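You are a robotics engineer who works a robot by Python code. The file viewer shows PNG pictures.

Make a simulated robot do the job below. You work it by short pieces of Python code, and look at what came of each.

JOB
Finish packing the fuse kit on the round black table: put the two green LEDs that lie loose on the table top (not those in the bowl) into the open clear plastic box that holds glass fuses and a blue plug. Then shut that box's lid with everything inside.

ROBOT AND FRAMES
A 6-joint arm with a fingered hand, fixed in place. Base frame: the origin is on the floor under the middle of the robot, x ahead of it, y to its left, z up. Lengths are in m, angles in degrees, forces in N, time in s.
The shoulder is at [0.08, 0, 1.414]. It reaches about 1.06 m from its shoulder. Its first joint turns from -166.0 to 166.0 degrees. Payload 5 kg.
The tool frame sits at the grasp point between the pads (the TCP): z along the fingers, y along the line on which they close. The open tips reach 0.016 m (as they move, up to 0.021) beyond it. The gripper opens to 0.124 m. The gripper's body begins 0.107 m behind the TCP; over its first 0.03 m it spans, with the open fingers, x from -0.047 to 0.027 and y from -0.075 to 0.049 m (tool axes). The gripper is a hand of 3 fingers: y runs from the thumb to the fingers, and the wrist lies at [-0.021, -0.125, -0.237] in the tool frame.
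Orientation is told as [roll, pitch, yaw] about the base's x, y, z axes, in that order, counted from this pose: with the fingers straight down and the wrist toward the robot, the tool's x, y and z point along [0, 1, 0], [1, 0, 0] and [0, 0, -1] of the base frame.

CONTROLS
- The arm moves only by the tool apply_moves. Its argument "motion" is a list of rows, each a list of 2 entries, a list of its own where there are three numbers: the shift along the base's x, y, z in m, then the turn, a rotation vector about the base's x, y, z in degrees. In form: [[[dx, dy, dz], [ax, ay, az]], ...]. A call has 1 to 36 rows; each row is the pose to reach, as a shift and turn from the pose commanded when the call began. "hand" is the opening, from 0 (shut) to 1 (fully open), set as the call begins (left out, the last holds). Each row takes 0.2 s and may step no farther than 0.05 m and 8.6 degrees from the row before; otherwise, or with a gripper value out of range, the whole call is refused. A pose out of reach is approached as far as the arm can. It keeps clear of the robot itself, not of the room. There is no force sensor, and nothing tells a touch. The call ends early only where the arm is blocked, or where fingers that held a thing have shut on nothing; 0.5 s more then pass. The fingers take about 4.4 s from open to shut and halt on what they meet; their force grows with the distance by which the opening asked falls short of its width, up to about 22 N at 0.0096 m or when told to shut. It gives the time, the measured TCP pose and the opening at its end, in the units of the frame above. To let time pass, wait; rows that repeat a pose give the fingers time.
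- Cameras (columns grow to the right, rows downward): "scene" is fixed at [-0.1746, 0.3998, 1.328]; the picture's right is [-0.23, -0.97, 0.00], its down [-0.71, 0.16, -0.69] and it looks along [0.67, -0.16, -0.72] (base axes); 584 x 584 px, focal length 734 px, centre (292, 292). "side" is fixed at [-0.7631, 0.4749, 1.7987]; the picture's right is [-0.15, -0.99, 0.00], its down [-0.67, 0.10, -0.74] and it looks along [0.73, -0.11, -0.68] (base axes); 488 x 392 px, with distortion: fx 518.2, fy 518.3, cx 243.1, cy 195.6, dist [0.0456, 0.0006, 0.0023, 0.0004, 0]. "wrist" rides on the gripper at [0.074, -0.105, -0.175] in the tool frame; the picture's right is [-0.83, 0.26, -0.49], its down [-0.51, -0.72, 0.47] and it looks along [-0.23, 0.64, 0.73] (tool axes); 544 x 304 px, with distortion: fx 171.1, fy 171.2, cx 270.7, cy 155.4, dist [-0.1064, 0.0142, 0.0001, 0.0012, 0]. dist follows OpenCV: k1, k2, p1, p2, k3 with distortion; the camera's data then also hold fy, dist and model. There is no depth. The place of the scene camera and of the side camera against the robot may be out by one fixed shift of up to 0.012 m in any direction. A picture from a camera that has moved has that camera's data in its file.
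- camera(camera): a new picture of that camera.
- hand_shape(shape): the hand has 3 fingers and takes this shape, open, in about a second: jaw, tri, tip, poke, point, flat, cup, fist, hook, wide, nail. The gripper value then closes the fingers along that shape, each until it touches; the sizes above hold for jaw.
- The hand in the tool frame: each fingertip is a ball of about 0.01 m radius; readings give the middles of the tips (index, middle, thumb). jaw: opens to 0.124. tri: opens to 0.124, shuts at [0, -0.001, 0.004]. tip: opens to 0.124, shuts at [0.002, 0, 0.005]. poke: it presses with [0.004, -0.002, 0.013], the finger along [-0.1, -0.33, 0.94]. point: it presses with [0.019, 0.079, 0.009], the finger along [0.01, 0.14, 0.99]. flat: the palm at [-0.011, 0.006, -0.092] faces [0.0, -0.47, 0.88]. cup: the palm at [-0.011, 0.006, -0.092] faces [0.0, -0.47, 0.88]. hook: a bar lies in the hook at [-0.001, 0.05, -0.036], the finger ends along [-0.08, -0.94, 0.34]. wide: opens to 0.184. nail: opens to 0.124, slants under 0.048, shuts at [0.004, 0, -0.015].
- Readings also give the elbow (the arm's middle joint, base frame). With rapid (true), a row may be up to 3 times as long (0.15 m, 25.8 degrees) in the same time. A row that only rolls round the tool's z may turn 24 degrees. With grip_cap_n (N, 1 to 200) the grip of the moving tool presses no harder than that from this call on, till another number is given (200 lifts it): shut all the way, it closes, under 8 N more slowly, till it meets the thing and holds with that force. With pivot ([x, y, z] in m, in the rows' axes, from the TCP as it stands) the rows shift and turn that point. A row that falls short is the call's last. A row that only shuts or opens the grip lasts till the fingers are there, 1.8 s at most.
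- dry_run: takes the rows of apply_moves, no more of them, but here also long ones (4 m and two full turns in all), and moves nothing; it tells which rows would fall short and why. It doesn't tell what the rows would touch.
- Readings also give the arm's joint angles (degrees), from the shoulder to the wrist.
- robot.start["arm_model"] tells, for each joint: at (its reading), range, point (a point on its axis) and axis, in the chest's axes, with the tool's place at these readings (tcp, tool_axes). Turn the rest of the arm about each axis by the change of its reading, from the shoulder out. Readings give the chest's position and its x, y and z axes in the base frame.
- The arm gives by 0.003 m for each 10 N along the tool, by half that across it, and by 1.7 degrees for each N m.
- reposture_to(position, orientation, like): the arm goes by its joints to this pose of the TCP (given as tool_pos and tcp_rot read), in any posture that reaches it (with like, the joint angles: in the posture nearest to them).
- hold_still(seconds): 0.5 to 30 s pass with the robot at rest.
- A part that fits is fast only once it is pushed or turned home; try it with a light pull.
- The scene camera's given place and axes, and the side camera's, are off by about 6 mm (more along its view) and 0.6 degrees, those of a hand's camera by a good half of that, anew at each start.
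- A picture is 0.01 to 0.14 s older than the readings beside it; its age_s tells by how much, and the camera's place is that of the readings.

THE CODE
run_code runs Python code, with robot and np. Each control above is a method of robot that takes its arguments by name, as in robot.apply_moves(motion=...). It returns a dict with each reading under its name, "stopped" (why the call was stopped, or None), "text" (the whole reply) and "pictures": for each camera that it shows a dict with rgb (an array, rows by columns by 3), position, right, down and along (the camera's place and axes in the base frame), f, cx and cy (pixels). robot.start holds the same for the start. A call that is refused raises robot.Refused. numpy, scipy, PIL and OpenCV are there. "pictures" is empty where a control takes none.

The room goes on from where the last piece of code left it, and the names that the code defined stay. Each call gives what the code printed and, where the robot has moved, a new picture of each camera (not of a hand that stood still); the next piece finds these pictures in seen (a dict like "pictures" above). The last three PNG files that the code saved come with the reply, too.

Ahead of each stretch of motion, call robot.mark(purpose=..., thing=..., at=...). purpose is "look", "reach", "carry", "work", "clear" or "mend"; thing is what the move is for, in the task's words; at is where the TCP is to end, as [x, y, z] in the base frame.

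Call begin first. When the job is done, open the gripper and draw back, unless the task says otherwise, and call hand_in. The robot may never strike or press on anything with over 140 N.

Request:
begin()

```text
The code runs in /workdir/runs/start0.
clock: 0.0
tool_pos: [0.4552, 0.2206, 0.845]
tcp_rot: [0.0, 0.0, 0.0]
gripper_width: 0.1234
shape: jaw
fingertips: [[0.0091, 0.0705, 0.0045], [-0.0165, 0.0713, 0.0057], [-0.0003, -0.0724, 0.0018]]
joint angles: [-38.4, -11.0, 0.0, 120.3, -22.3, -79.6, 36.6]
elbow: [0.0472, -0.0245, 1.001]
chest position: [0.0008, -0.0001, 1.413]
chest axes: [[1.0, -0.0002, 0.0], [0.0002, 1.0, 0.0], [0.0, 0.0, 1.0]]
at 0 s; pictures: scene, wrist, side
```

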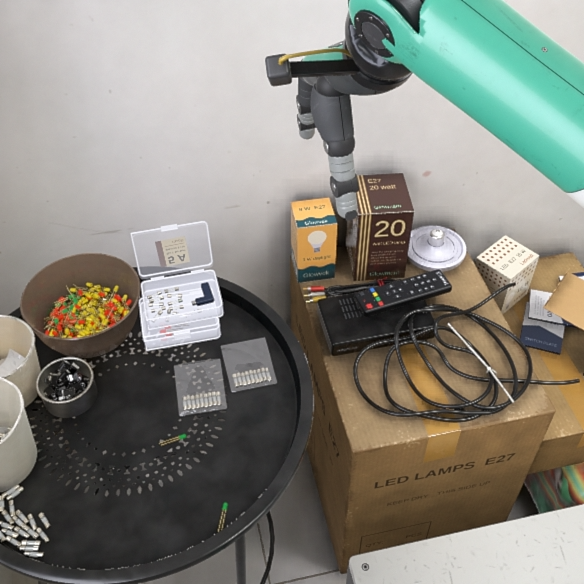

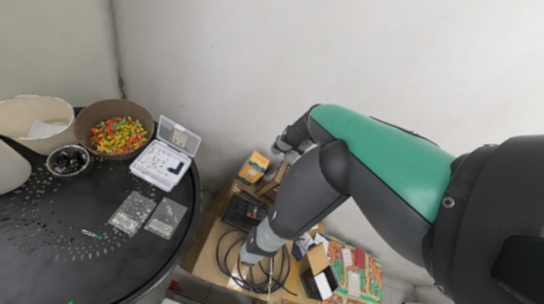

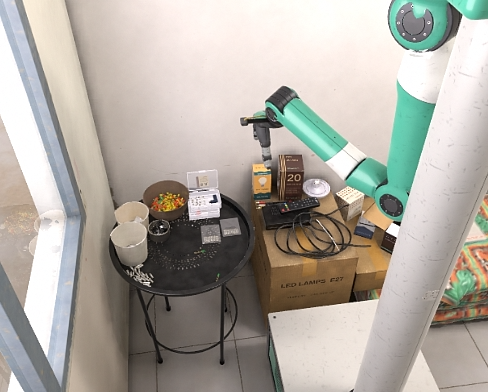

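```python
import cv2, json
from PIL import Image
s=robot.start
print(s.keys())
for k,v in s.items():
    if k not in('pictures',): print(k, v)
for c,p in s['pictures'].items():
    print(c,{k:(v if k!='rgb' else v.shape) for k,v in p.items()})
def crop(p,x0,y0,x1,y1,sc,name,grid=True):
    im=p['rgb'] if isinstance(p,dict) else p
    c=cv2.resize(np.ascontiguousarray(im[y0:y1,x0:x1]),None,fx=sc,fy=sc,interpolation=cv2.INTER_CUBIC)
    if grid:
        st=10 if (x1-x0)<=200 else 20 if (x1-x0)<=320 else 50
        for x in range((x0//st+1)*st,x1,st):
            X=int((x-x0+0.5)*sc); cv2.line(c,(X,0),(X,8),(255,255,0),1); cv2.putText(c,str(x),(X-12,20),0,0.38,(255,60,0),1)
        for y in range((y0//st+1)*st,y1,st):
            Y=int((y-y0+0.5)*sc); cv2.line(c,(0,Y),(8,Y),(255,255,0),1); cv2.putText(c,str(y),(10,Y+4),0,0.38,(255,60,0),1)
    Image.fromarray(c).save(name); return c
P0=s['pictures']
crop(P0['scene'],110,205,250,365,6,'a.png')
crop(P0['scene'],130,410,270,550,6,'b.png')
crop(P0['side'],100,155,270,305,6,'c.png')
```

```text
dict_keys(['stopped', 'text', 'clock', 'tool_pos', 'tcp_rot', 'gripper_width', 'shape', 'fingertips', 'joint angles', 'elbow', 'chest position', 'chest axes', 'pictures', 'arm_model'])
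stopped None
text clock: 0.0
tool_pos: [0.4552, 0.2206, 0.845]
tcp_rot: [0.0, 0.0, 0.0]
gripper_width: 0.1234
shape: jaw
fingertips: [[0.0091, 0.0705, 0.0045], [-0.0165, 0.0713, 0.0057], [-0.0003, -0.0724, 0.0018]]
joint angles: [-38.4, -11.0, 0.0, 120.3, -22.3, -79.6, 36.6]
elbow: [0.0472, -0.0245, 1.001]
chest position: [0.0008, -0.0001, 1.413]
chest axes: [[1.0, -0.0002, 0.0], [0.0002, 1.0, 0.0], [0.0, 0.0, 1.0]]
clock 0.0
tool_pos [0.4552, 0.2206, 0.845]
tcp_rot [0.0, 0.0, 0.0]
gripper_width 0.1234
shape jaw
fingertips [[0.0091, 0.0705, 0.0045], [-0.0165, 0.0713, 0.0057], [-0.0003, -0.0724, 0.0018]]
joint angles [-38.4, -11.0, 0.0, 120.3, -22.3, -79.6, 36.6]
elbow [0.0472, -0.0245, 1.001]
chest position [0.0008, -0.0001, 1.413]
chest axes [[1.0, -0.0002, 0.0], [0.0002, 1.0, 0.0], [0.0, 0.0, 1.0]]
arm_model {'at': [-38.37, -10.98, 0.0, 120.33, -22.32, -79.59, 36.56], 'range': [[-164.0, 164.0], [-66.0, 124.0], [0.0, 0.0], [2.0, 147.0], [-164.0, 164.0], [-115.0, 55.0], [-172.0, 172.0]], 'point': [[0.08, 0.0, 0.1069], [0.08, 0.0, 0.0002], [0.0614, -0.0147, -0.122], [0.0485, -0.0249, -0.4148], [0.1459, 0.0522, -0.4131], [0.331, 0.1987, -0.3302], [0.3732, 0.1987, -0.3862]], 'axis': [[0.0, 0.0, -1.0], [0.6207, -0.784, 0.0], [0.0, 0.0, 0.0], [0.6207, -0.784, 0.0], [0.7398, 0.5857, 0.3312], [0.4756, -0.8034, 0.3584], [0.6018, 0.0, -0.7987]], 'slides': [False, False, False, False, False, False, False], 'tcp': [0.4559, 0.2201, -0.5677], 'tool_axes': [[0.0001, 1.0, 0.0001], [1.0, -0.0001, -0.0001], [-0.0001, 0.0001, -1.0]]}
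scene {'position': array([-0.1746,  0.3998,  1.328 ]), 'right': array([-0.226 , -0.9741,  0.    ]), 'down': array([-0.7053,  0.1637, -0.6898]), 'along': array([ 0.6719, -0.1559, -0.724 ]), 'f': 734.0, 'cx': 292.0, 'cy': 292.0, 'age_s': 0.116, 'rgb': (584, 584, 3)}
wrist {'position': array([0.352 , 0.2931, 1.0221]), 'right': array([ 0.261 , -0.8297,  0.4933]), 'down': array([-0.7222, -0.5069, -0.4705]), 'along': array([ 0.6405, -0.2335, -0.7317]), 'f': 171.1, 'cx': 270.7, 'cy': 155.4, 'fy': 171.2, 'dist': array([-1.064e-01,  1.420e-02,  1.000e-04,  1.200e-03,  0.000e+00]), 'model': 'radial', 'age_s': 0.124, 'rgb': (304, 544, 3)}
side {'position': array([-0.7631,  0.4749,  1.7987]), 'right': array([-0.1536, -0.9881,  0.    ]), 'down': array([-0.6673,  0.1037, -0.7375]), 'along': array([ 0.7288, -0.1133, -0.6753]), 'f': 518.2, 'cx': 243.1, 'cy': 195.6, 'fy': 518.3, 'dist': array([0.0456, 0.0006, 0.0023, 0.0004, 0.    ]), 'model': 'radial', 'age_s': 0.1, 'rgb': (392, 488, 3)}
at 0 s; pictures: a.png, b.png, c.png
```

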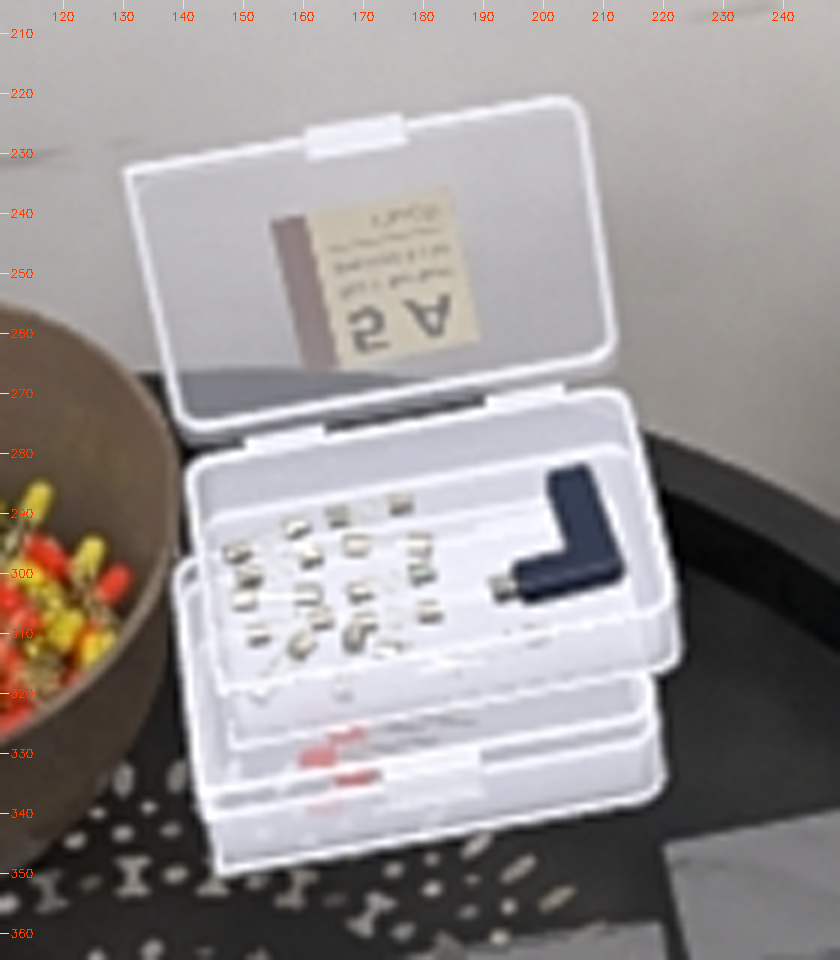

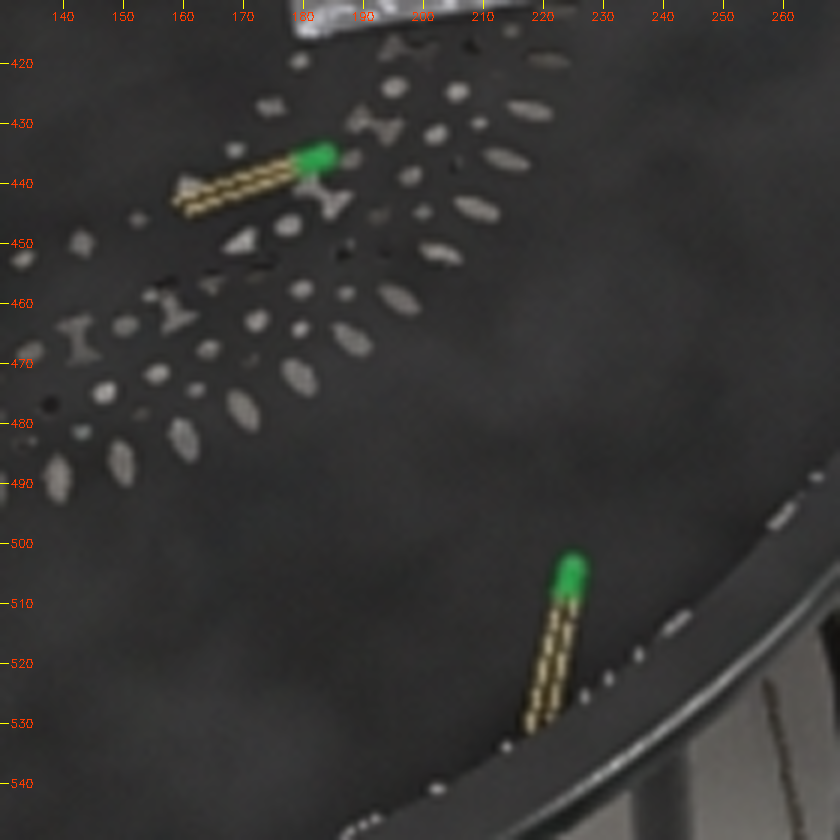

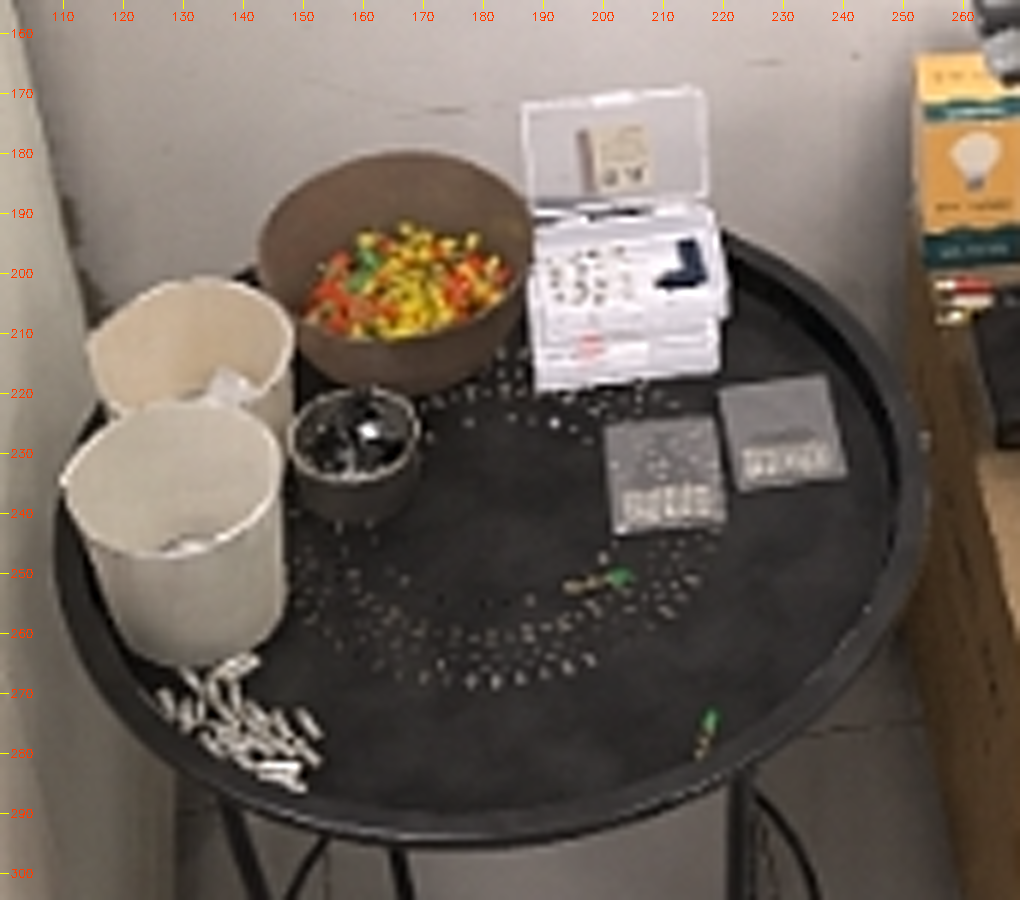

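```python
from scipy.spatial.transform import Rotation as Rot
from scipy.optimize import least_squares
np.set_printoptions(precision=4,suppress=True,linewidth=150)
def KD(p):
    K=np.array([[p['f'],0,p['cx']],[0,p.get('fy',p['f']),p['cy']],[0,0,1.]]); D=np.array(p.get('dist',np.zeros(5)),float); return K,D
def Rc(p): return np.array([p['right'],p['down'],p['along']],float)
def ray(p,uv):
    K,D=KD(p)
    n=cv2.undistortPointsIter(np.array([[uv]],float),K,D,None,None,(3,100,1e-10))[0,0]
    d=Rc(p).T@np.array([n[0],n[1],1]); return np.array(p['position'],float),d/np.linalg.norm(d)
def proj(p,X):
    K,D=KD(p); X=np.atleast_2d(np.array(X,float))
    Y=(X-p['position'])@Rc(p).T
    return cv2.projectPoints(Y,np.zeros(3),np.zeros(3),K,D)[0][:,0]
def onz(p,uv,z):
    o,d=ray(p,uv); return o+d*(z-o[2])/d[2]
def tri(obs):
    A=np.zeros((3,3));b=np.zeros(3)
    for p,uv in obs:
        o,d=ray(p,uv);M=np.eye(3)-np.outer(d,d);A+=M;b+=M@o
    X=np.linalg.solve(A,b)
    return X,[np.round(proj(p,X)[0]-uv,1) for p,uv in obs]
crop(P0['wrist'],60,100,220,304,5,'a.png')
crop(P0['wrist'],120,105,210,200,10,'b.png')
crop(P0['scene'],240,0,440,260,4,'c.png')
```

```text
at 0 s; pictures: a.png, b.png, c.png
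```

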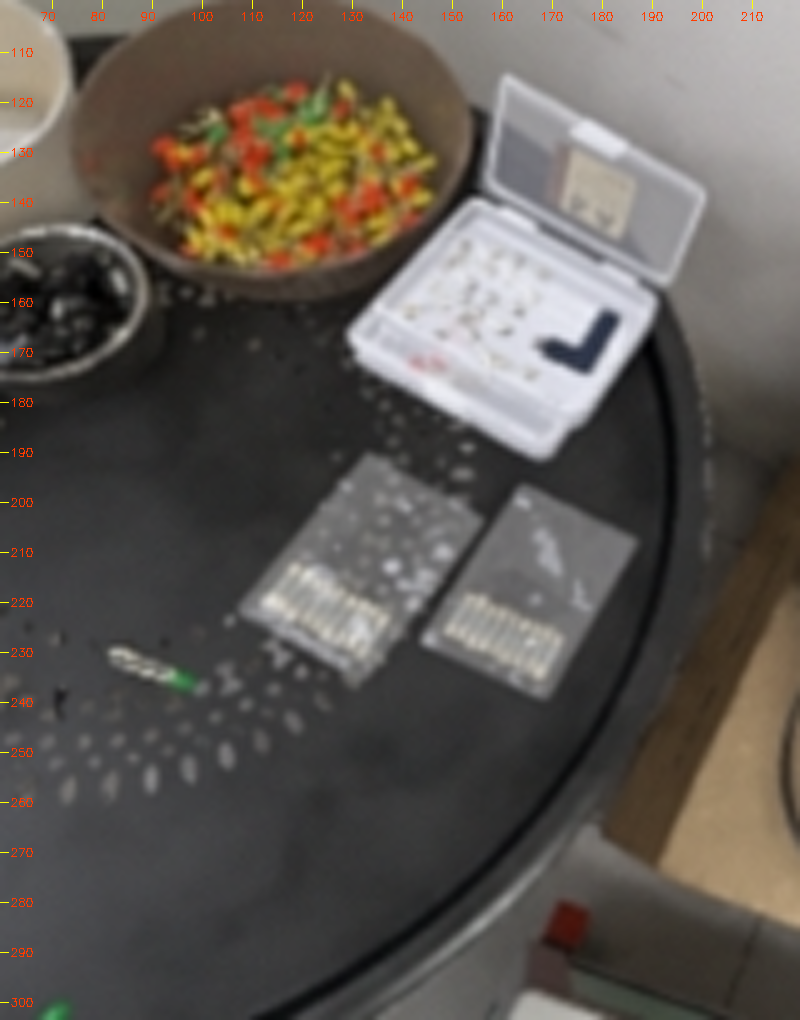

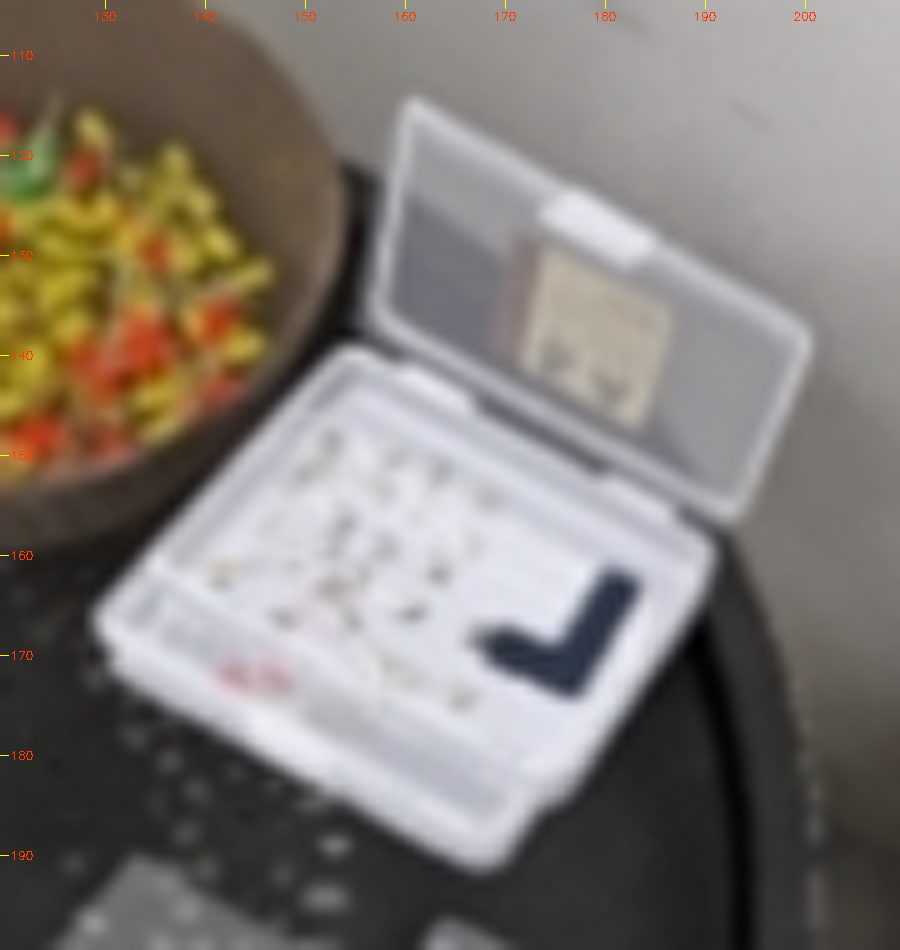

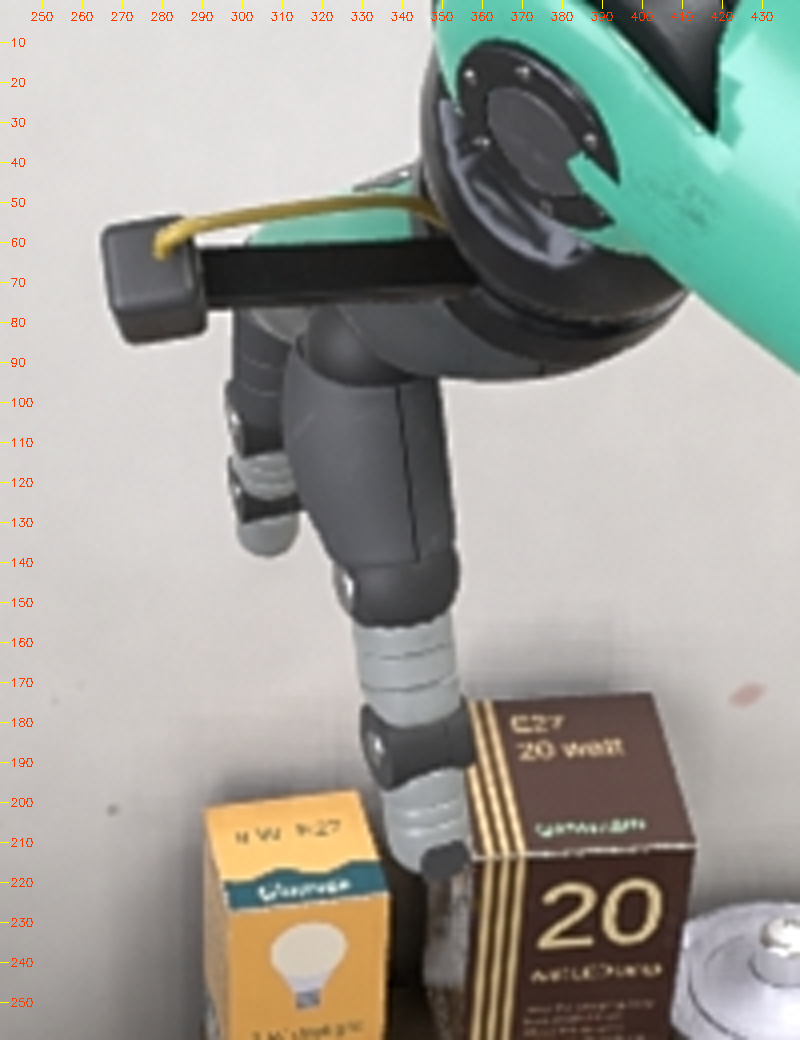

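```python
S,W,D=P0['scene'],P0['wrist'],P0['side']
def green(p,uv,r=8):
    im=p['rgb'].astype(float);u,v=int(uv[0]),int(uv[1])
    y0,x0=max(v-r,0),max(u-r,0)
    sub=im[y0:v+r+1,x0:u+r+1];g=sub[...,1]-np.maximum(sub[...,0],sub[...,2]);g=np.clip(g-0.3*g.max(),0,None)
    yy,xx=np.mgrid[:g.shape[0],:g.shape[1]];return np.array([(g*xx).sum()/g.sum()+x0,(g*yy).sum()/g.sum()+y0])
pts={'led1':[green(S,(182,436)),green(W,(96,236)),green(D,(203,251))],
'led2':[green(S,(224,506)),(70.5,303),green(D,(218,274))],
'lidTL':[(130.5,233),(160.7,114.5),(186.7,171.8)],
'lidTR':[(205.5,221.5),(200.3,138),(216.5,169.3)],
'latch':[(168.8,227.3),(179.3,127),(201.7,170.7)],
'plugtip':[(193.5,302.3),(168,168.5),(210,201.5)],
'plugend':[(204,282.5),(181.5,161.7),(214,194.5)],
'bag2TL':[(220.5,345.5),(164,196.5),(219.2,219.3)],
'bag2TR':[(265,337.5),(187.3,208),(237.3,217)],
'bag2BR':[(277,383),(168.5,239.5),(241,233.7)],
'bag2BL':[(231.5,393),(143.5,228),(222.5,236.5)],
'bag1BL':[(179,416),(107.5,222),(202,243.7)],
}
for k,v in pts.items():
    print(k,np.round(v,1).tolist(),*tri([(S,v[0]),(W,v[1]),(D,v[2])]), tri([(S,v[0]),(W,v[1])])[0])
R0=np.array([[0,1,0],[1,0,0],[0,0,-1.]]).T
for t in s['fingertips']:
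    X=np.array(s['tool_pos'])+R0@t
    print(X,proj(S,X),proj(D,X),proj(W,X))
crop(S,165,325,290,425,8,'a.png')
crop(W,220,110,340,280,6,'b.png')
crop(D,230,80,310,180,9,'c.png')
```

```text
led1 [[182.1, 436.1], [95.9, 235.6], [202.9, 250.4]] [0.3313 0.4279 0.567 ] [array([-7.4, -1.1]), array([1.4, 1.6]), array([1.6, 0.2])] [0.3304 0.4253 0.568 ]
led2 [[224.6, 505.9], [70.5, 303.0], [218.1, 274.2]] [0.23   0.392  0.5659] [array([-7.2, -1.2]), array([1.3, 1.3]), array([1.6, 0.4])] [0.2293 0.3897 0.5648]
lidTL [[130.5, 233.0], [160.7, 114.5], [186.7, 171.8]] [0.5764 0.4511 0.6888] [array([-6.6, -2.5]), array([0.6, 1.4]), array([1.7, 0.5])] [0.5692 0.4462 0.6951]
lidTR [[205.5, 221.5], [200.3, 138.0], [216.5, 169.3]] [0.5758 0.3523 0.6888] [array([-6.4, -1.9]), array([0.8, 1.8]), array([1.4, 0.2])] [0.5711 0.3496 0.6931]
latch [[168.8, 227.3], [179.3, 127.0], [201.7, 170.7]] [0.5699 0.4014 0.6935] [array([-6.7, -2. ]), array([0.6, 1.5]), array([1.7, 0.3])] [0.5631 0.3973 0.7   ]
plugtip [[193.5, 302.3], [168.0, 168.5], [210.0, 201.5]] [0.5125 0.3849 0.6042] [array([-6.1, -1.2]), array([0.9, 1.4]), array([1.3, 0.2])] [0.5102 0.3823 0.6069]
plugend [[204.0, 282.5], [181.5, 161.7], [214.0, 194.5]] [0.5419 0.3675 0.6084] [array([-7. , -0.9]), array([1.1, 1.8]), array([ 1.4, -0.1])] [0.538  0.3646 0.6138]
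bag2TL [[220.5, 345.5], [164.0, 196.5], [219.2, 219.3]] [0.4612 0.3604 0.5665] [array([-7., -1.]), array([1.1, 1.4]), array([1.6, 0.2])] [0.46   0.3578 0.5677]
bag2TR [[265.0, 337.5], [187.3, 208.0], [237.3, 217.0]] [0.4621 0.2992 0.5662] [array([-6.9, -1.3]), array([1.2, 1.4]), array([1.5, 0.3])] [0.4625 0.2967 0.5633]
bag2BR [[277.0, 383.0], [168.5, 239.5], [241.0, 233.7]] [0.3827 0.2996 0.5678] [array([-7.1, -1.3]), array([1.6, 1.7]), array([1.3, 0.4])] [0.3828 0.2975 0.5647]
bag2BL [[231.5, 393.0], [143.5, 228.0], [222.5, 236.5]] [0.3823 0.3591 0.5651] [array([-7.3, -1.2]), array([1.2, 1.5]), array([1.6, 0.3])] [0.3817 0.3565 0.5644]
bag1BL [[179.0, 416.0], [107.5, 222.0], [202.0, 243.7]] [0.3621 0.4277 0.5648] [array([-6.9, -0.9]), array([1.1, 1.2]), array([1.6, 0.2])] [0.361  0.4247 0.5664]
[0.5257 0.2297 0.8405] [[298.4131 131.8244]] [[257.3335 138.2058]] [[276.2207 150.2001]]
[0.5265 0.2041 0.8393] [[319.6154 129.4652]] [[265.3583 137.6179]] [[289.4519 158.6739]]
[0.3828 0.2203 0.8432] [[339.6138 206.1763]] [[269.0461 165.9411]] [[251.2972 252.631 ]]
at 0 s; pictures: a.png, b.png, c.png
```

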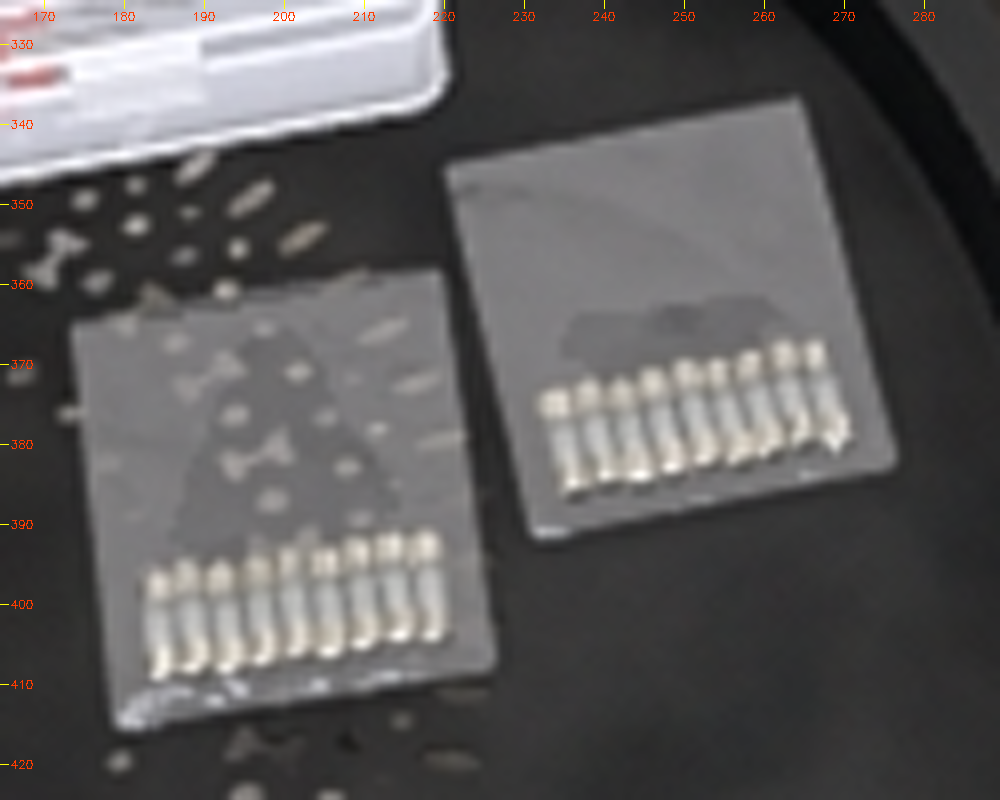

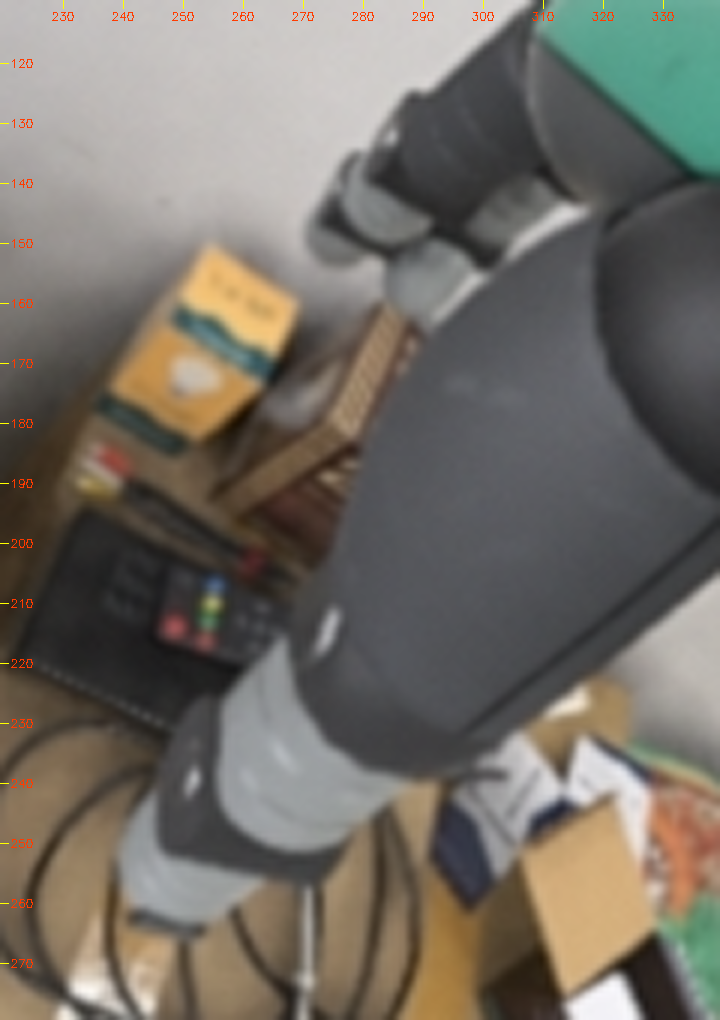

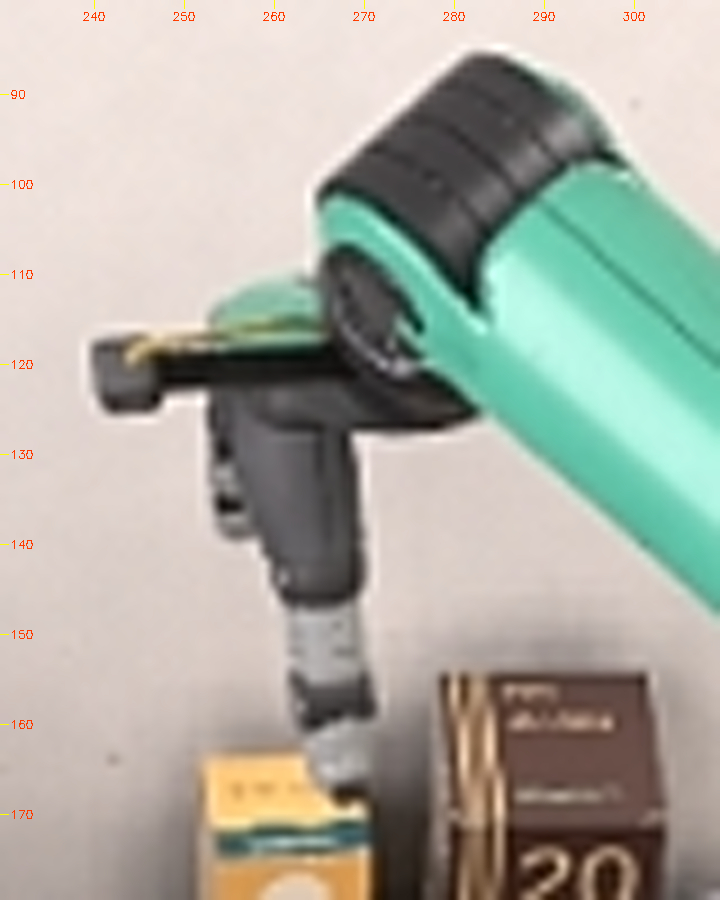

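```python
def Rtool(r): return Rot.from_euler('xyz',r['tcp_rot'],degrees=True).as_matrix()@R0
def adj(p,d):
    # d: shift in camera axes (3), rotation in camera axes (3)
    q=dict(p);R=Rc(p);q['position']=np.array(p['position'])+R.T@d[:3]
    R2=(R.T@Rot.from_rotvec(d[3:6]).as_matrix()).T
    q['right'],q['down'],q['along']=R2;return q
views={'S':('scene',S),'D':('side',D),'W0':('wrist',W)}
pts['bag2TL'][0]=(220.0,345.0);pts['bag2TR'][0]=(264.7,336.6);pts['bag2BR'][0]=(276.8,382.7);pts['bag2BL'][0]=(231,392.3);pts['bag1BL'][0]=(178.8,416)
obs={k:{'S':v[0],'W0':v[1],'D':v[2]} for k,v in pts.items()}
obs['bag1TL']={'S':(173.4,365),'W0':(133.3,190),'D':(200.3,225)}
obs['bag1TR']={'S':(219.8,358),'W0':(156.5,203),'D':(218.5,223.7)}
obs['bag1BR']={'S':(226.7,408),'W0':(131,237.5),'D':(220.5,242)}
obs['orTL']={'S':(290.3,201),'W0':(254.8,150),'D':(251.9,163.4)}
obs['orTR']={'S':(329.3,197.2),'W0':(269.5,160)}
known=[]  # (view, X, uv, sigma)
ft=[np.array(s['tool_pos'])+R0@t for t in s['fingertips']]
known+=[('S',ft[0],(306.2,131),1.2),('S',ft[2],(346.5,208),1.5),('D',ft[0],(255.7,136.6),1),('D',ft[2],(267.2,165),1),('W0',ft[0],(275.7,148.5),1),('W0',ft[1],(288.7,157.3),1.2)]
CI={'scene':0,'side':1,'wrist':2}
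def BA(verbose=True,plane=[]):
    names=list(obs);X0=[tri([(views[v][1],uv) for v,uv in obs[n].items()])[0] for n in names]
    def res(x):
        d=x[:18].reshape(3,6);zt=x[18];X=x[19:].reshape(-1,3);r=[]
        V={k:adj(p,d[CI[c]]) for k,(c,p) in views.items()}
        for k in V:
            idx=[i for i,n in enumerate(names) if k in obs[n]]
            if idx: r+=list(((proj(V[k],X[idx])-np.array([obs[names[i]][k] for i in idx]))/0.5).ravel())
        for v,Xk,uv,sg in known: r+=list((proj(V[v],Xk)[0]-uv)/sg)
        for i,n in enumerate(names):
            if n in plane: r.append((X[i,2]-zt-plane[n])/0.0007)
        r.append((zt-0.565)/0.05)
        r+=list((d/np.array([[.008]*3+[.008]*3,[.008]*3+[.008]*3,[.0025]*3+[.005]*3])).ravel())
        return np.array(r)
    o=least_squares(res,np.r_[np.zeros(18),0.565,np.ravel(X0)],x_scale=0.001,loss='soft_l1',f_scale=2)
    d=o.x[:18].reshape(3,6);X=dict(zip(names,o.x[19:].reshape(-1,3)))
    sd=np.sqrt(np.diag(np.linalg.inv(o.jac.T@o.jac)))
    if verbose:
        print('cost',o.cost,'n',len(o.fun),'zt',o.x[18],sd[18]);print(d)
        for i,n in enumerate(names): print(n,X[n],sd[19+3*i:22+3*i],{v:np.round(proj(adj(views[v][1],d[CI[views[v][0]]]),X[n])[0]-uv,1).tolist() for v,uv in obs[n].items()})
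        for v,Xk,uv,sg in known: print(v,np.round(proj(adj(views[v][1],d[CI[views[v][0]]]),Xk)[0]-uv,1))
    return d,X,o.x[18]
plane={k:0.001 for k in obs if k.startswith('bag')};plane.update(led1=0.003,led2=0.003)
dC,XX,zt=BA(plane=plane)
Sa,Da,Wa=adj(S,dC[0]),adj(D,dC[1]),adj(W,dC[2])
for n,a,b,c in [('led1',(185.6,435.2),(178.5,437.2),(159.3,443.8)),('led2',(225.3,502),(223.8,509.5),(219.3,530.5))]:
    A,B,C=[onz(Sa,u,zt+0.003) for u in(a,b,c)];print(n,A,B,C,np.degrees(np.arctan2(*(A-C)[[1,0]])),np.linalg.norm(A-C))
crop(S,0,250,330,584,3,'a.png')
```

```text
cost 15.394812301148791 n 141 zt 0.5614695802471686 0.0038758853020695546
[[ 0.0004 -0.0041 -0.0015 -0.0053 -0.0108  0.0007]
 [ 0.0035  0.0003  0.0012 -0.002  -0.0001 -0.001 ]
 [ 0.0009  0.001   0.0004 -0.0054  0.002  -0.0002]]
led1 [0.3306 0.4295 0.5643] [0.0024 0.0018 0.0039] {'S': [-0.1, -0.2], 'W0': [-0.0, 0.4], 'D': [0.0, -0.1]}
led2 [0.2288 0.3933 0.564 ] [0.0022 0.0018 0.0039] {'S': [0.1, -0.4], 'W0': [-0.3, 0.1], 'D': [0.1, 0.0]}
lidTL [0.5826 0.4544 0.6795] [0.0039 0.0016 0.004 ] {'S': [-0.0, -0.3], 'W0': [0.0, 0.3], 'D': [-0.2, 0.4]}
lidTR [0.5834 0.3541 0.6785] [0.0045 0.0013 0.0046] {'S': [0.0, -0.1], 'W0': [0.0, 0.1], 'D': [-0.2, 0.0]}
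latch [0.5762 0.4037 0.6844] [0.0041 0.0014 0.0042] {'S': [-0.1, -0.1], 'W0': [0.0, 0.2], 'D': [0.0, 0.1]}
plugtip [0.5157 0.3874 0.5972] [0.0035 0.0015 0.0045] {'S': [0.3, 0.1], 'W0': [-0.2, -0.3], 'D': [-0.4, -0.0]}
plugend [0.5452 0.3691 0.6019] [0.0039 0.0015 0.0047] {'S': [-0.2, 0.1], 'W0': [0.2, 0.3], 'D': [-0.0, -0.4]}
bag2TL [0.4623 0.3623 0.5624] [0.0029 0.0015 0.0039] {'S': [0.1, 0.1], 'W0': [-0.2, -0.2], 'D': [-0.0, -0.3]}
bag2TR [0.4631 0.3007 0.5625] [0.0029 0.0015 0.0039] {'S': [0.1, 0.1], 'W0': [-0.1, -0.2], 'D': [0.0, -0.1]}
bag2BR [0.3834 0.3008 0.5627] [0.0025 0.0016 0.0039] {'S': [-0.1, 0.2], 'W0': [0.4, -0.1], 'D': [-0.2, 0.2]}
bag2BL [0.3823 0.3607 0.5624] [0.0025 0.0016 0.0039] {'S': [0.0, 0.0], 'W0': [-0.1, -0.1], 'D': [0.1, -0.2]}
bag1BL [0.3617 0.4297 0.5622] [0.0025 0.0017 0.0039] {'S': [0.3, -0.1], 'W0': [-0.5, -0.1], 'D': [-0.0, -0.2]}
bag1TL [0.4428 0.4276 0.5625] [0.0028 0.0017 0.0039] {'S': [0.0, -0.1], 'W0': [0.0, -0.0], 'D': [-0.0, 0.3]}
bag1TR [0.4407 0.3666 0.5625] [0.0028 0.0016 0.0039] {'S': [-0.3, -0.1], 'W0': [0.3, 0.3], 'D': [0.2, 0.0]}
bag1BR [0.3576 0.3703 0.5633] [0.0025 0.0016 0.0039] {'S': [-0.1, 1.1], 'W0': [0.9, -0.8], 'D': [0.1, 0.1]}
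orTL [0.7274 0.2062 0.5699] [0.011  0.0028 0.0102] {'S': [-0.1, -0.1], 'W0': [-0.0, 0.0], 'D': [0.1, 0.1]}
orTR [0.7265 0.1413 0.5662] [0.0111 0.0038 0.0106] {'S': [-0.1, 0.0], 'W0': [0.2, 0.1]}
S [-0.3  0.6]
S [ 0.6 -1.7]
D [0.7 0.5]
D [ 0.8 -0.2]
W0 [-0.4  0.1]
W0 [-0.2 -0.2]
led1 [0.3305 0.425  0.5645] [0.3296 0.4338 0.5645] [0.3256 0.4574 0.5645] -81.42497498353305 0.032756614649308076
led2 [0.2327 0.3919 0.5645] [0.224  0.395  0.5645] [0.2006 0.4037 0.5645] -20.206113431330014 0.03424238461992225
at 0 s; pictures: a.png
```

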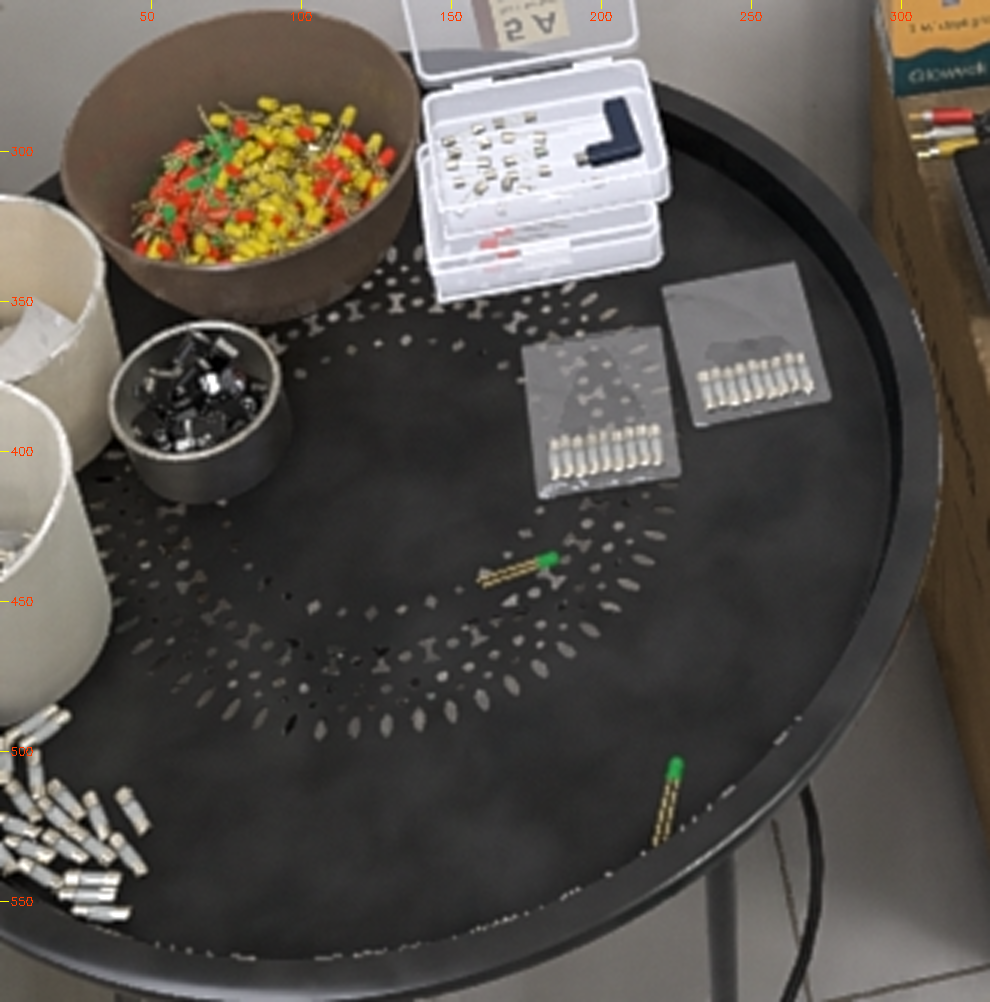

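```python
# rim: outer edge pts in scene & side & wrist
rimS=[(314,400),(308,440),(290,480),(262,520),(210,560),(150,581),(300,345),(260,298),(230,280)]
rimD=[(253.5,235),(245,262),(225,283),(180,295.5),(140,290),(115,268),(108.5,248),(240,205),(225,194)]
rimW=[(201.5,195),(198,225),(188,250),(170,277),(140,301),(198,168)]
def f(x):
    r=[]
    for p,L in((Sa,rimS),(Da,rimD),(Wa,rimW)):
        for u in L: r.append(np.linalg.norm(onz(p,u,x[3])[:2]-x[:2])-x[2])
    return r
o=least_squares(f,[0.38,0.5,0.24,0.59]);print(o.x,np.round(o.fun,4))
for u in [(297,400),(290,362),(260,316),(230,294)]:
    print('floor edge',np.linalg.norm(onz(Sa,u,zt)[:2]-o.x[:2]))
for u in [(214,534),(265,489),(150,563),(302,400)]:
    print('inner top',np.linalg.norm(onz(Sa,u,o.x[3])[:2]-o.x[:2]))
print('led2 r',np.linalg.norm(XX['led2'][:2]-o.x[:2]))
rimfit=o.x
bx={'top_BL':[(141,282),(154.5,139.3)],'top_BR':[(213.5,270),(191,159)],'top_FL':[(146,320),(134.5,160.5)],'top_FR':[(222,305),(176,183)],
'low_FL':[(144,339),(129,166.5)],'low_FR':[(218,326),(168,191)]}
for k,v in bx.items(): print(k,*tri([(Sa,v[0]),(Wa,v[1])]))
cur=s
def Rz(a): return Rot.from_euler('z',a,degrees=True)
for pos,yaw in [([0.33,0.43,0.57],8),([0.229,0.393,0.57],70),([0.229,0.393,0.57],-110),([0.52,0.40,0.62],8),([0.52,0.40,0.62],70),([0.52,0.40,0.62],90),([0.60,0.40,0.66],0),([0.33,0.43,0.55],8)]:
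    r=robot.dry_run(motion=[[list(np.array(pos)-s['tool_pos']),[0,0,yaw]]]);print(pos,yaw,r['text'])
```

```text
[0.3893 0.4896 0.2339 0.5799] [-0.0013 -0.0016 -0.0016  0.002   0.0034  0.0007 -0.002  -0.0005  0.0018 -0.0056 -0.0052  0.0026  0.0001  0.0034 -0.0025 -0.0031 -0.0013  0.0034
 -0.0009  0.0011  0.0022  0.0037 -0.0011  0.0023]
floor edge 0.21177692351854116
floor edge 0.21449107758113226
floor edge 0.22098684998196172
floor edge 0.22648209211378398
inner top 0.21428285574963443
inner top 0.2143040118035435
inner top 0.2156850581991436
inner top 0.21776007986221887
led2 r 0.18715801727328518
top_BL [0.5587 0.4534 0.6091] [array([0.1, 0.1]), array([ 0., -0.])]
top_BR [0.5617 0.3534 0.6073] [array([-0.5, -0.2]), array([0.2, 0.3])]
top_FL [0.4893 0.4532 0.6076] [array([-0.3, -0.1]), array([0.1, 0.2])]
top_FR [0.4895 0.3507 0.6105] [array([0.8, 0.2]), array([-0.3, -0.4])]
low_FL [0.478  0.4611 0.5848] [array([-0.9, -0.4]), array([0.3, 0.5])]
low_FR [0.4713 0.3593 0.5901] [array([1.7, 0.4]), array([-0.6, -0.8])]
[0.33, 0.43, 0.57] 8 every row is in reach
fingertips at the last pose, as now bent (base frame): [[0.4, 0.448, 0.567], [0.404, 0.424, 0.566], [0.259, 0.419, 0.569]]
[0.229, 0.393, 0.57] 70 every row is in reach
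fingertips at the last pose, as now bent (base frame): [[0.245, 0.462, 0.567], [0.269, 0.455, 0.566], [0.205, 0.325, 0.569]]
[0.229, 0.393, 0.57] -110 would fall short: row 1 (row 1: joint 6 at its end (1 is at the shoulder); short by 0.038 m and 10.0 degrees; no clear posture reaches the last pose from here; it does with the tool turned by [28.0, -10.0, 0.0] degrees about the base axes)
fingertips at the last pose, as now bent (base frame): [[0.214, 0.323, 0.567], [0.19, 0.33, 0.566], [0.254, 0.46, 0.569]]
[0.52, 0.4, 0.62] 8 every row is in reach
fingertips at the last pose, as now bent (base frame): [[0.59, 0.418, 0.617], [0.594, 0.394, 0.616], [0.449, 0.389, 0.619]]
[0.52, 0.4, 0.62] 70 every row is in reach
fingertips at the last pose, as now bent (base frame): [[0.536, 0.469, 0.617], [0.56, 0.462, 0.616], [0.496, 0.332, 0.619]]
[0.52, 0.4, 0.62] 90 every row is in reach
fingertips at the last pose, as now bent (base frame): [[0.512, 0.471, 0.617], [0.537, 0.471, 0.616], [0.521, 0.328, 0.619]]
[0.6, 0.4, 0.66] 0 every row is in reach
fingertips at the last pose, as now bent (base frame): [[0.672, 0.408, 0.657], [0.673, 0.383, 0.656], [0.529, 0.4, 0.659]]
[0.33, 0.43, 0.55] 8 every row is in reach
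fingertips at the last pose, as now bent (base frame): [[0.4, 0.448, 0.547], [0.404, 0.424, 0.546], [0.259, 0.419, 0.549]]
at 0 s; pictures: scene, wrist, side
```

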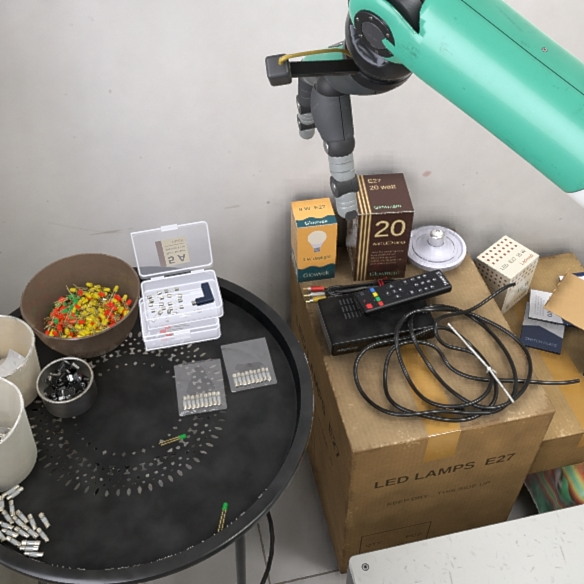

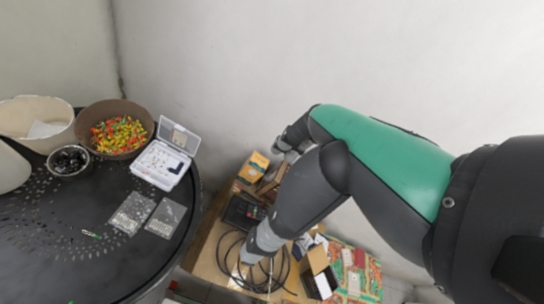

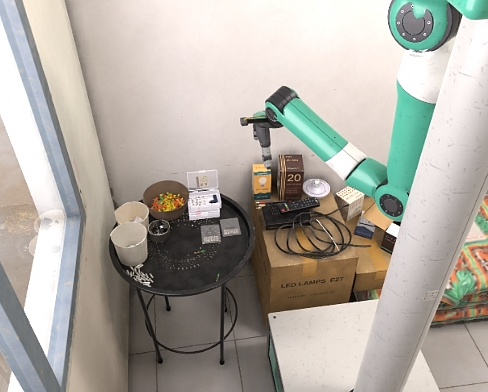

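```python
cmdP=np.array(s['tool_pos'],float);cmdR=Rot.identity()
log=[]
def show(r):
    print('stopped',r['stopped'],'t',r['clock'],'pos',r['tool_pos'],'rot',r['tcp_rot'],'w',r['gripper_width']);print(' tips',r['fingertips'],'\n world',np.round(tips(r),4).tolist(),'\n q',r['joint angles'],' cmd',cmdP)
def tips(r): return np.array(r['tool_pos'])+np.array(r['fingertips'])@Rtool(r).T
def rows_of(poses): return [[[float(a) for a in np.array(p)-cmdP],[float(a) for a in (R*cmdR.inv()).as_rotvec(degrees=True)]] for p,R in poses]
def run(poses,**kw):
    global cmdP,cmdR,cur
    r=robot.apply_moves(motion=rows_of(poses),**kw)
    cmdP,cmdR=np.array(poses[-1][0],float),poses[-1][1];cur=r;log.append(r);show(r)
    if r['stopped']: print(r['text'])
    return r
def bez(ctrl,R1,n,R0_=None,rs=(0,1)):
    from math import comb
    C=np.array([cmdP]+[np.array(c,float) for c in ctrl]);k=len(C)-1
    tt=np.linspace(0,1,400);B=sum(np.outer(comb(k,i)*tt**i*(1-tt)**(k-i),C[i]) for i in range(k+1))
    L=np.r_[0,np.cumsum(np.linalg.norm(np.diff(B,axis=0),axis=1))];L/=max(L[-1],1e-9)
    rv=(R1*cmdR.inv()).as_rotvec();out=[]
    for i in range(1,n+1):
        u=i/n;e=u*u*(3-2*u);p=np.array([np.interp(e,L,B[:,j]) for j in range(3)])
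        v=np.clip((u-rs[0])/(rs[1]-rs[0]),0,1);v=v*v*(3-2*v)
        out.append((p,Rot.from_rotvec(rv*v)*cmdR))
    return out
T=[0.333,0.424,0.625]
robot.mark(purpose='reach',thing='first loose green LED',at=[0.331,0.426,0.56])
r=robot.hand_shape(shape='nail');show(r)
r1=run(bez([[0.35,0.41,0.76],T],Rz(8),14),hand=0.14)
print(r1['pictures'].keys())
```

```text
stopped None t 0.9 pos [0.4552, 0.2207, 0.845] rot [0.0, 0.0, 0.0] w 0.1189
 tips [[0.0017, 0.0667, 0.0041], [-0.0125, -0.0035, -0.0512], [-0.0003, -0.0724, 0.0018]] 
 world [[0.5219, 0.2224, 0.8409], [0.4517, 0.2082, 0.8962], [0.3828, 0.2204, 0.8432]] 
 q [-38.4, -11.0, 0.0, 120.3, -22.3, -79.6, 36.6]  cmd [0.4552 0.2206 0.845 ]
stopped None t 4.1 pos [0.3337, 0.4238, 0.6249] rot [0.1, 0.2, 7.9] w 0.0175
 tips [[0.0053, 0.0187, -0.0147], [-0.0133, -0.0038, -0.057], [0.003, -0.0185, -0.0166]] 
 world [[0.3515, 0.4316, 0.6395], [0.332, 0.41, 0.6819], [0.315, 0.4242, 0.6416]] 
 q [-70.9, 3.5, 0.0, 70.7, -37.5, -61.3, 77.8]  cmd [0.333 0.424 0.625]
dict_keys([])
at 4 s; pictures: scene, wrist, side
```

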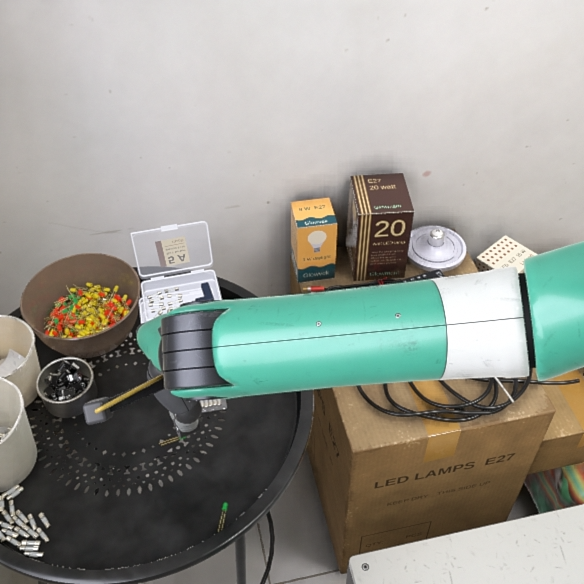

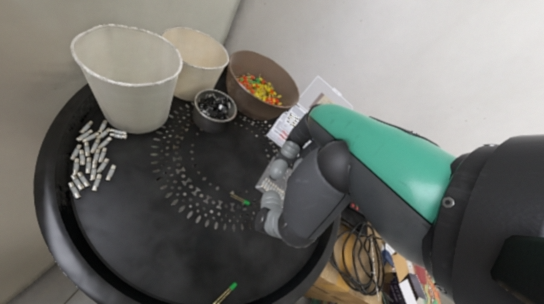

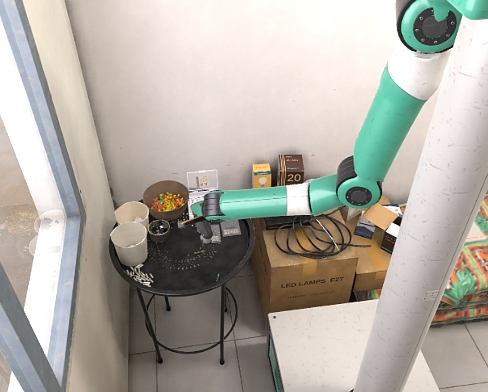

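```python
P1=dict(seen);W1=P1['wrist'];print({k:v for k,v in W1.items() if k!='rgb'})
print(Rtool(r1).T@(W1['position']-r1['tool_pos']), R0.T@(W['position']-s['tool_pos']))
crop(W1,200,120,320,250,8,'a.png')
crop(P1['scene'],140,380,230,460,10,'b.png')
crop(W1,255,65,365,155,9,'c.png')
Wb=adj(W1,dC[2])
for k in ['led1','led2','lidTL','lidTR','bag1BL']: print(k,proj(Wb,XX[k]))
print(green(W1,(245,202)),green(W1,(233,286)))
print(proj(Wb,tips(r1)),proj(Sa,tips(r1)))
```

```text
{'position': array([0.2188, 0.4831, 0.8019]), 'right': array([ 0.3732, -0.7874,  0.4907]), 'down': array([-0.6477, -0.5998, -0.4698]), 'along': array([ 0.6642, -0.1424, -0.7338]), 'f': 171.1, 'cx': 270.7, 'cy': 155.4, 'fy': 171.2, 'dist': array([-0.1064,  0.0142,  0.0001,  0.0012,  0.    ]), 'model': 'radial', 'age_s': 0.122}
[ 0.0748 -0.1063 -0.1765] [ 0.0725 -0.1032 -0.1771]
led1 [[248.1284 201.0404]]
led2 [[235.0528 284.3252]]
lidTL [[318.6358  74.2963]]
lidTR [[353.5835 106.4154]]
bag1BL [[256.1805 185.7795]]
[246.2379 202.0863] [232.8571 285.6625]
[[277.9249 170.5474]
 [309.5043 179.8371]
 [272.7593 196.8685]] [[170.3714 385.8197]
 [186.8812 373.5676]
 [180.217  409.3347]]
at 4 s; pictures: a.png, b.png, c.png
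```

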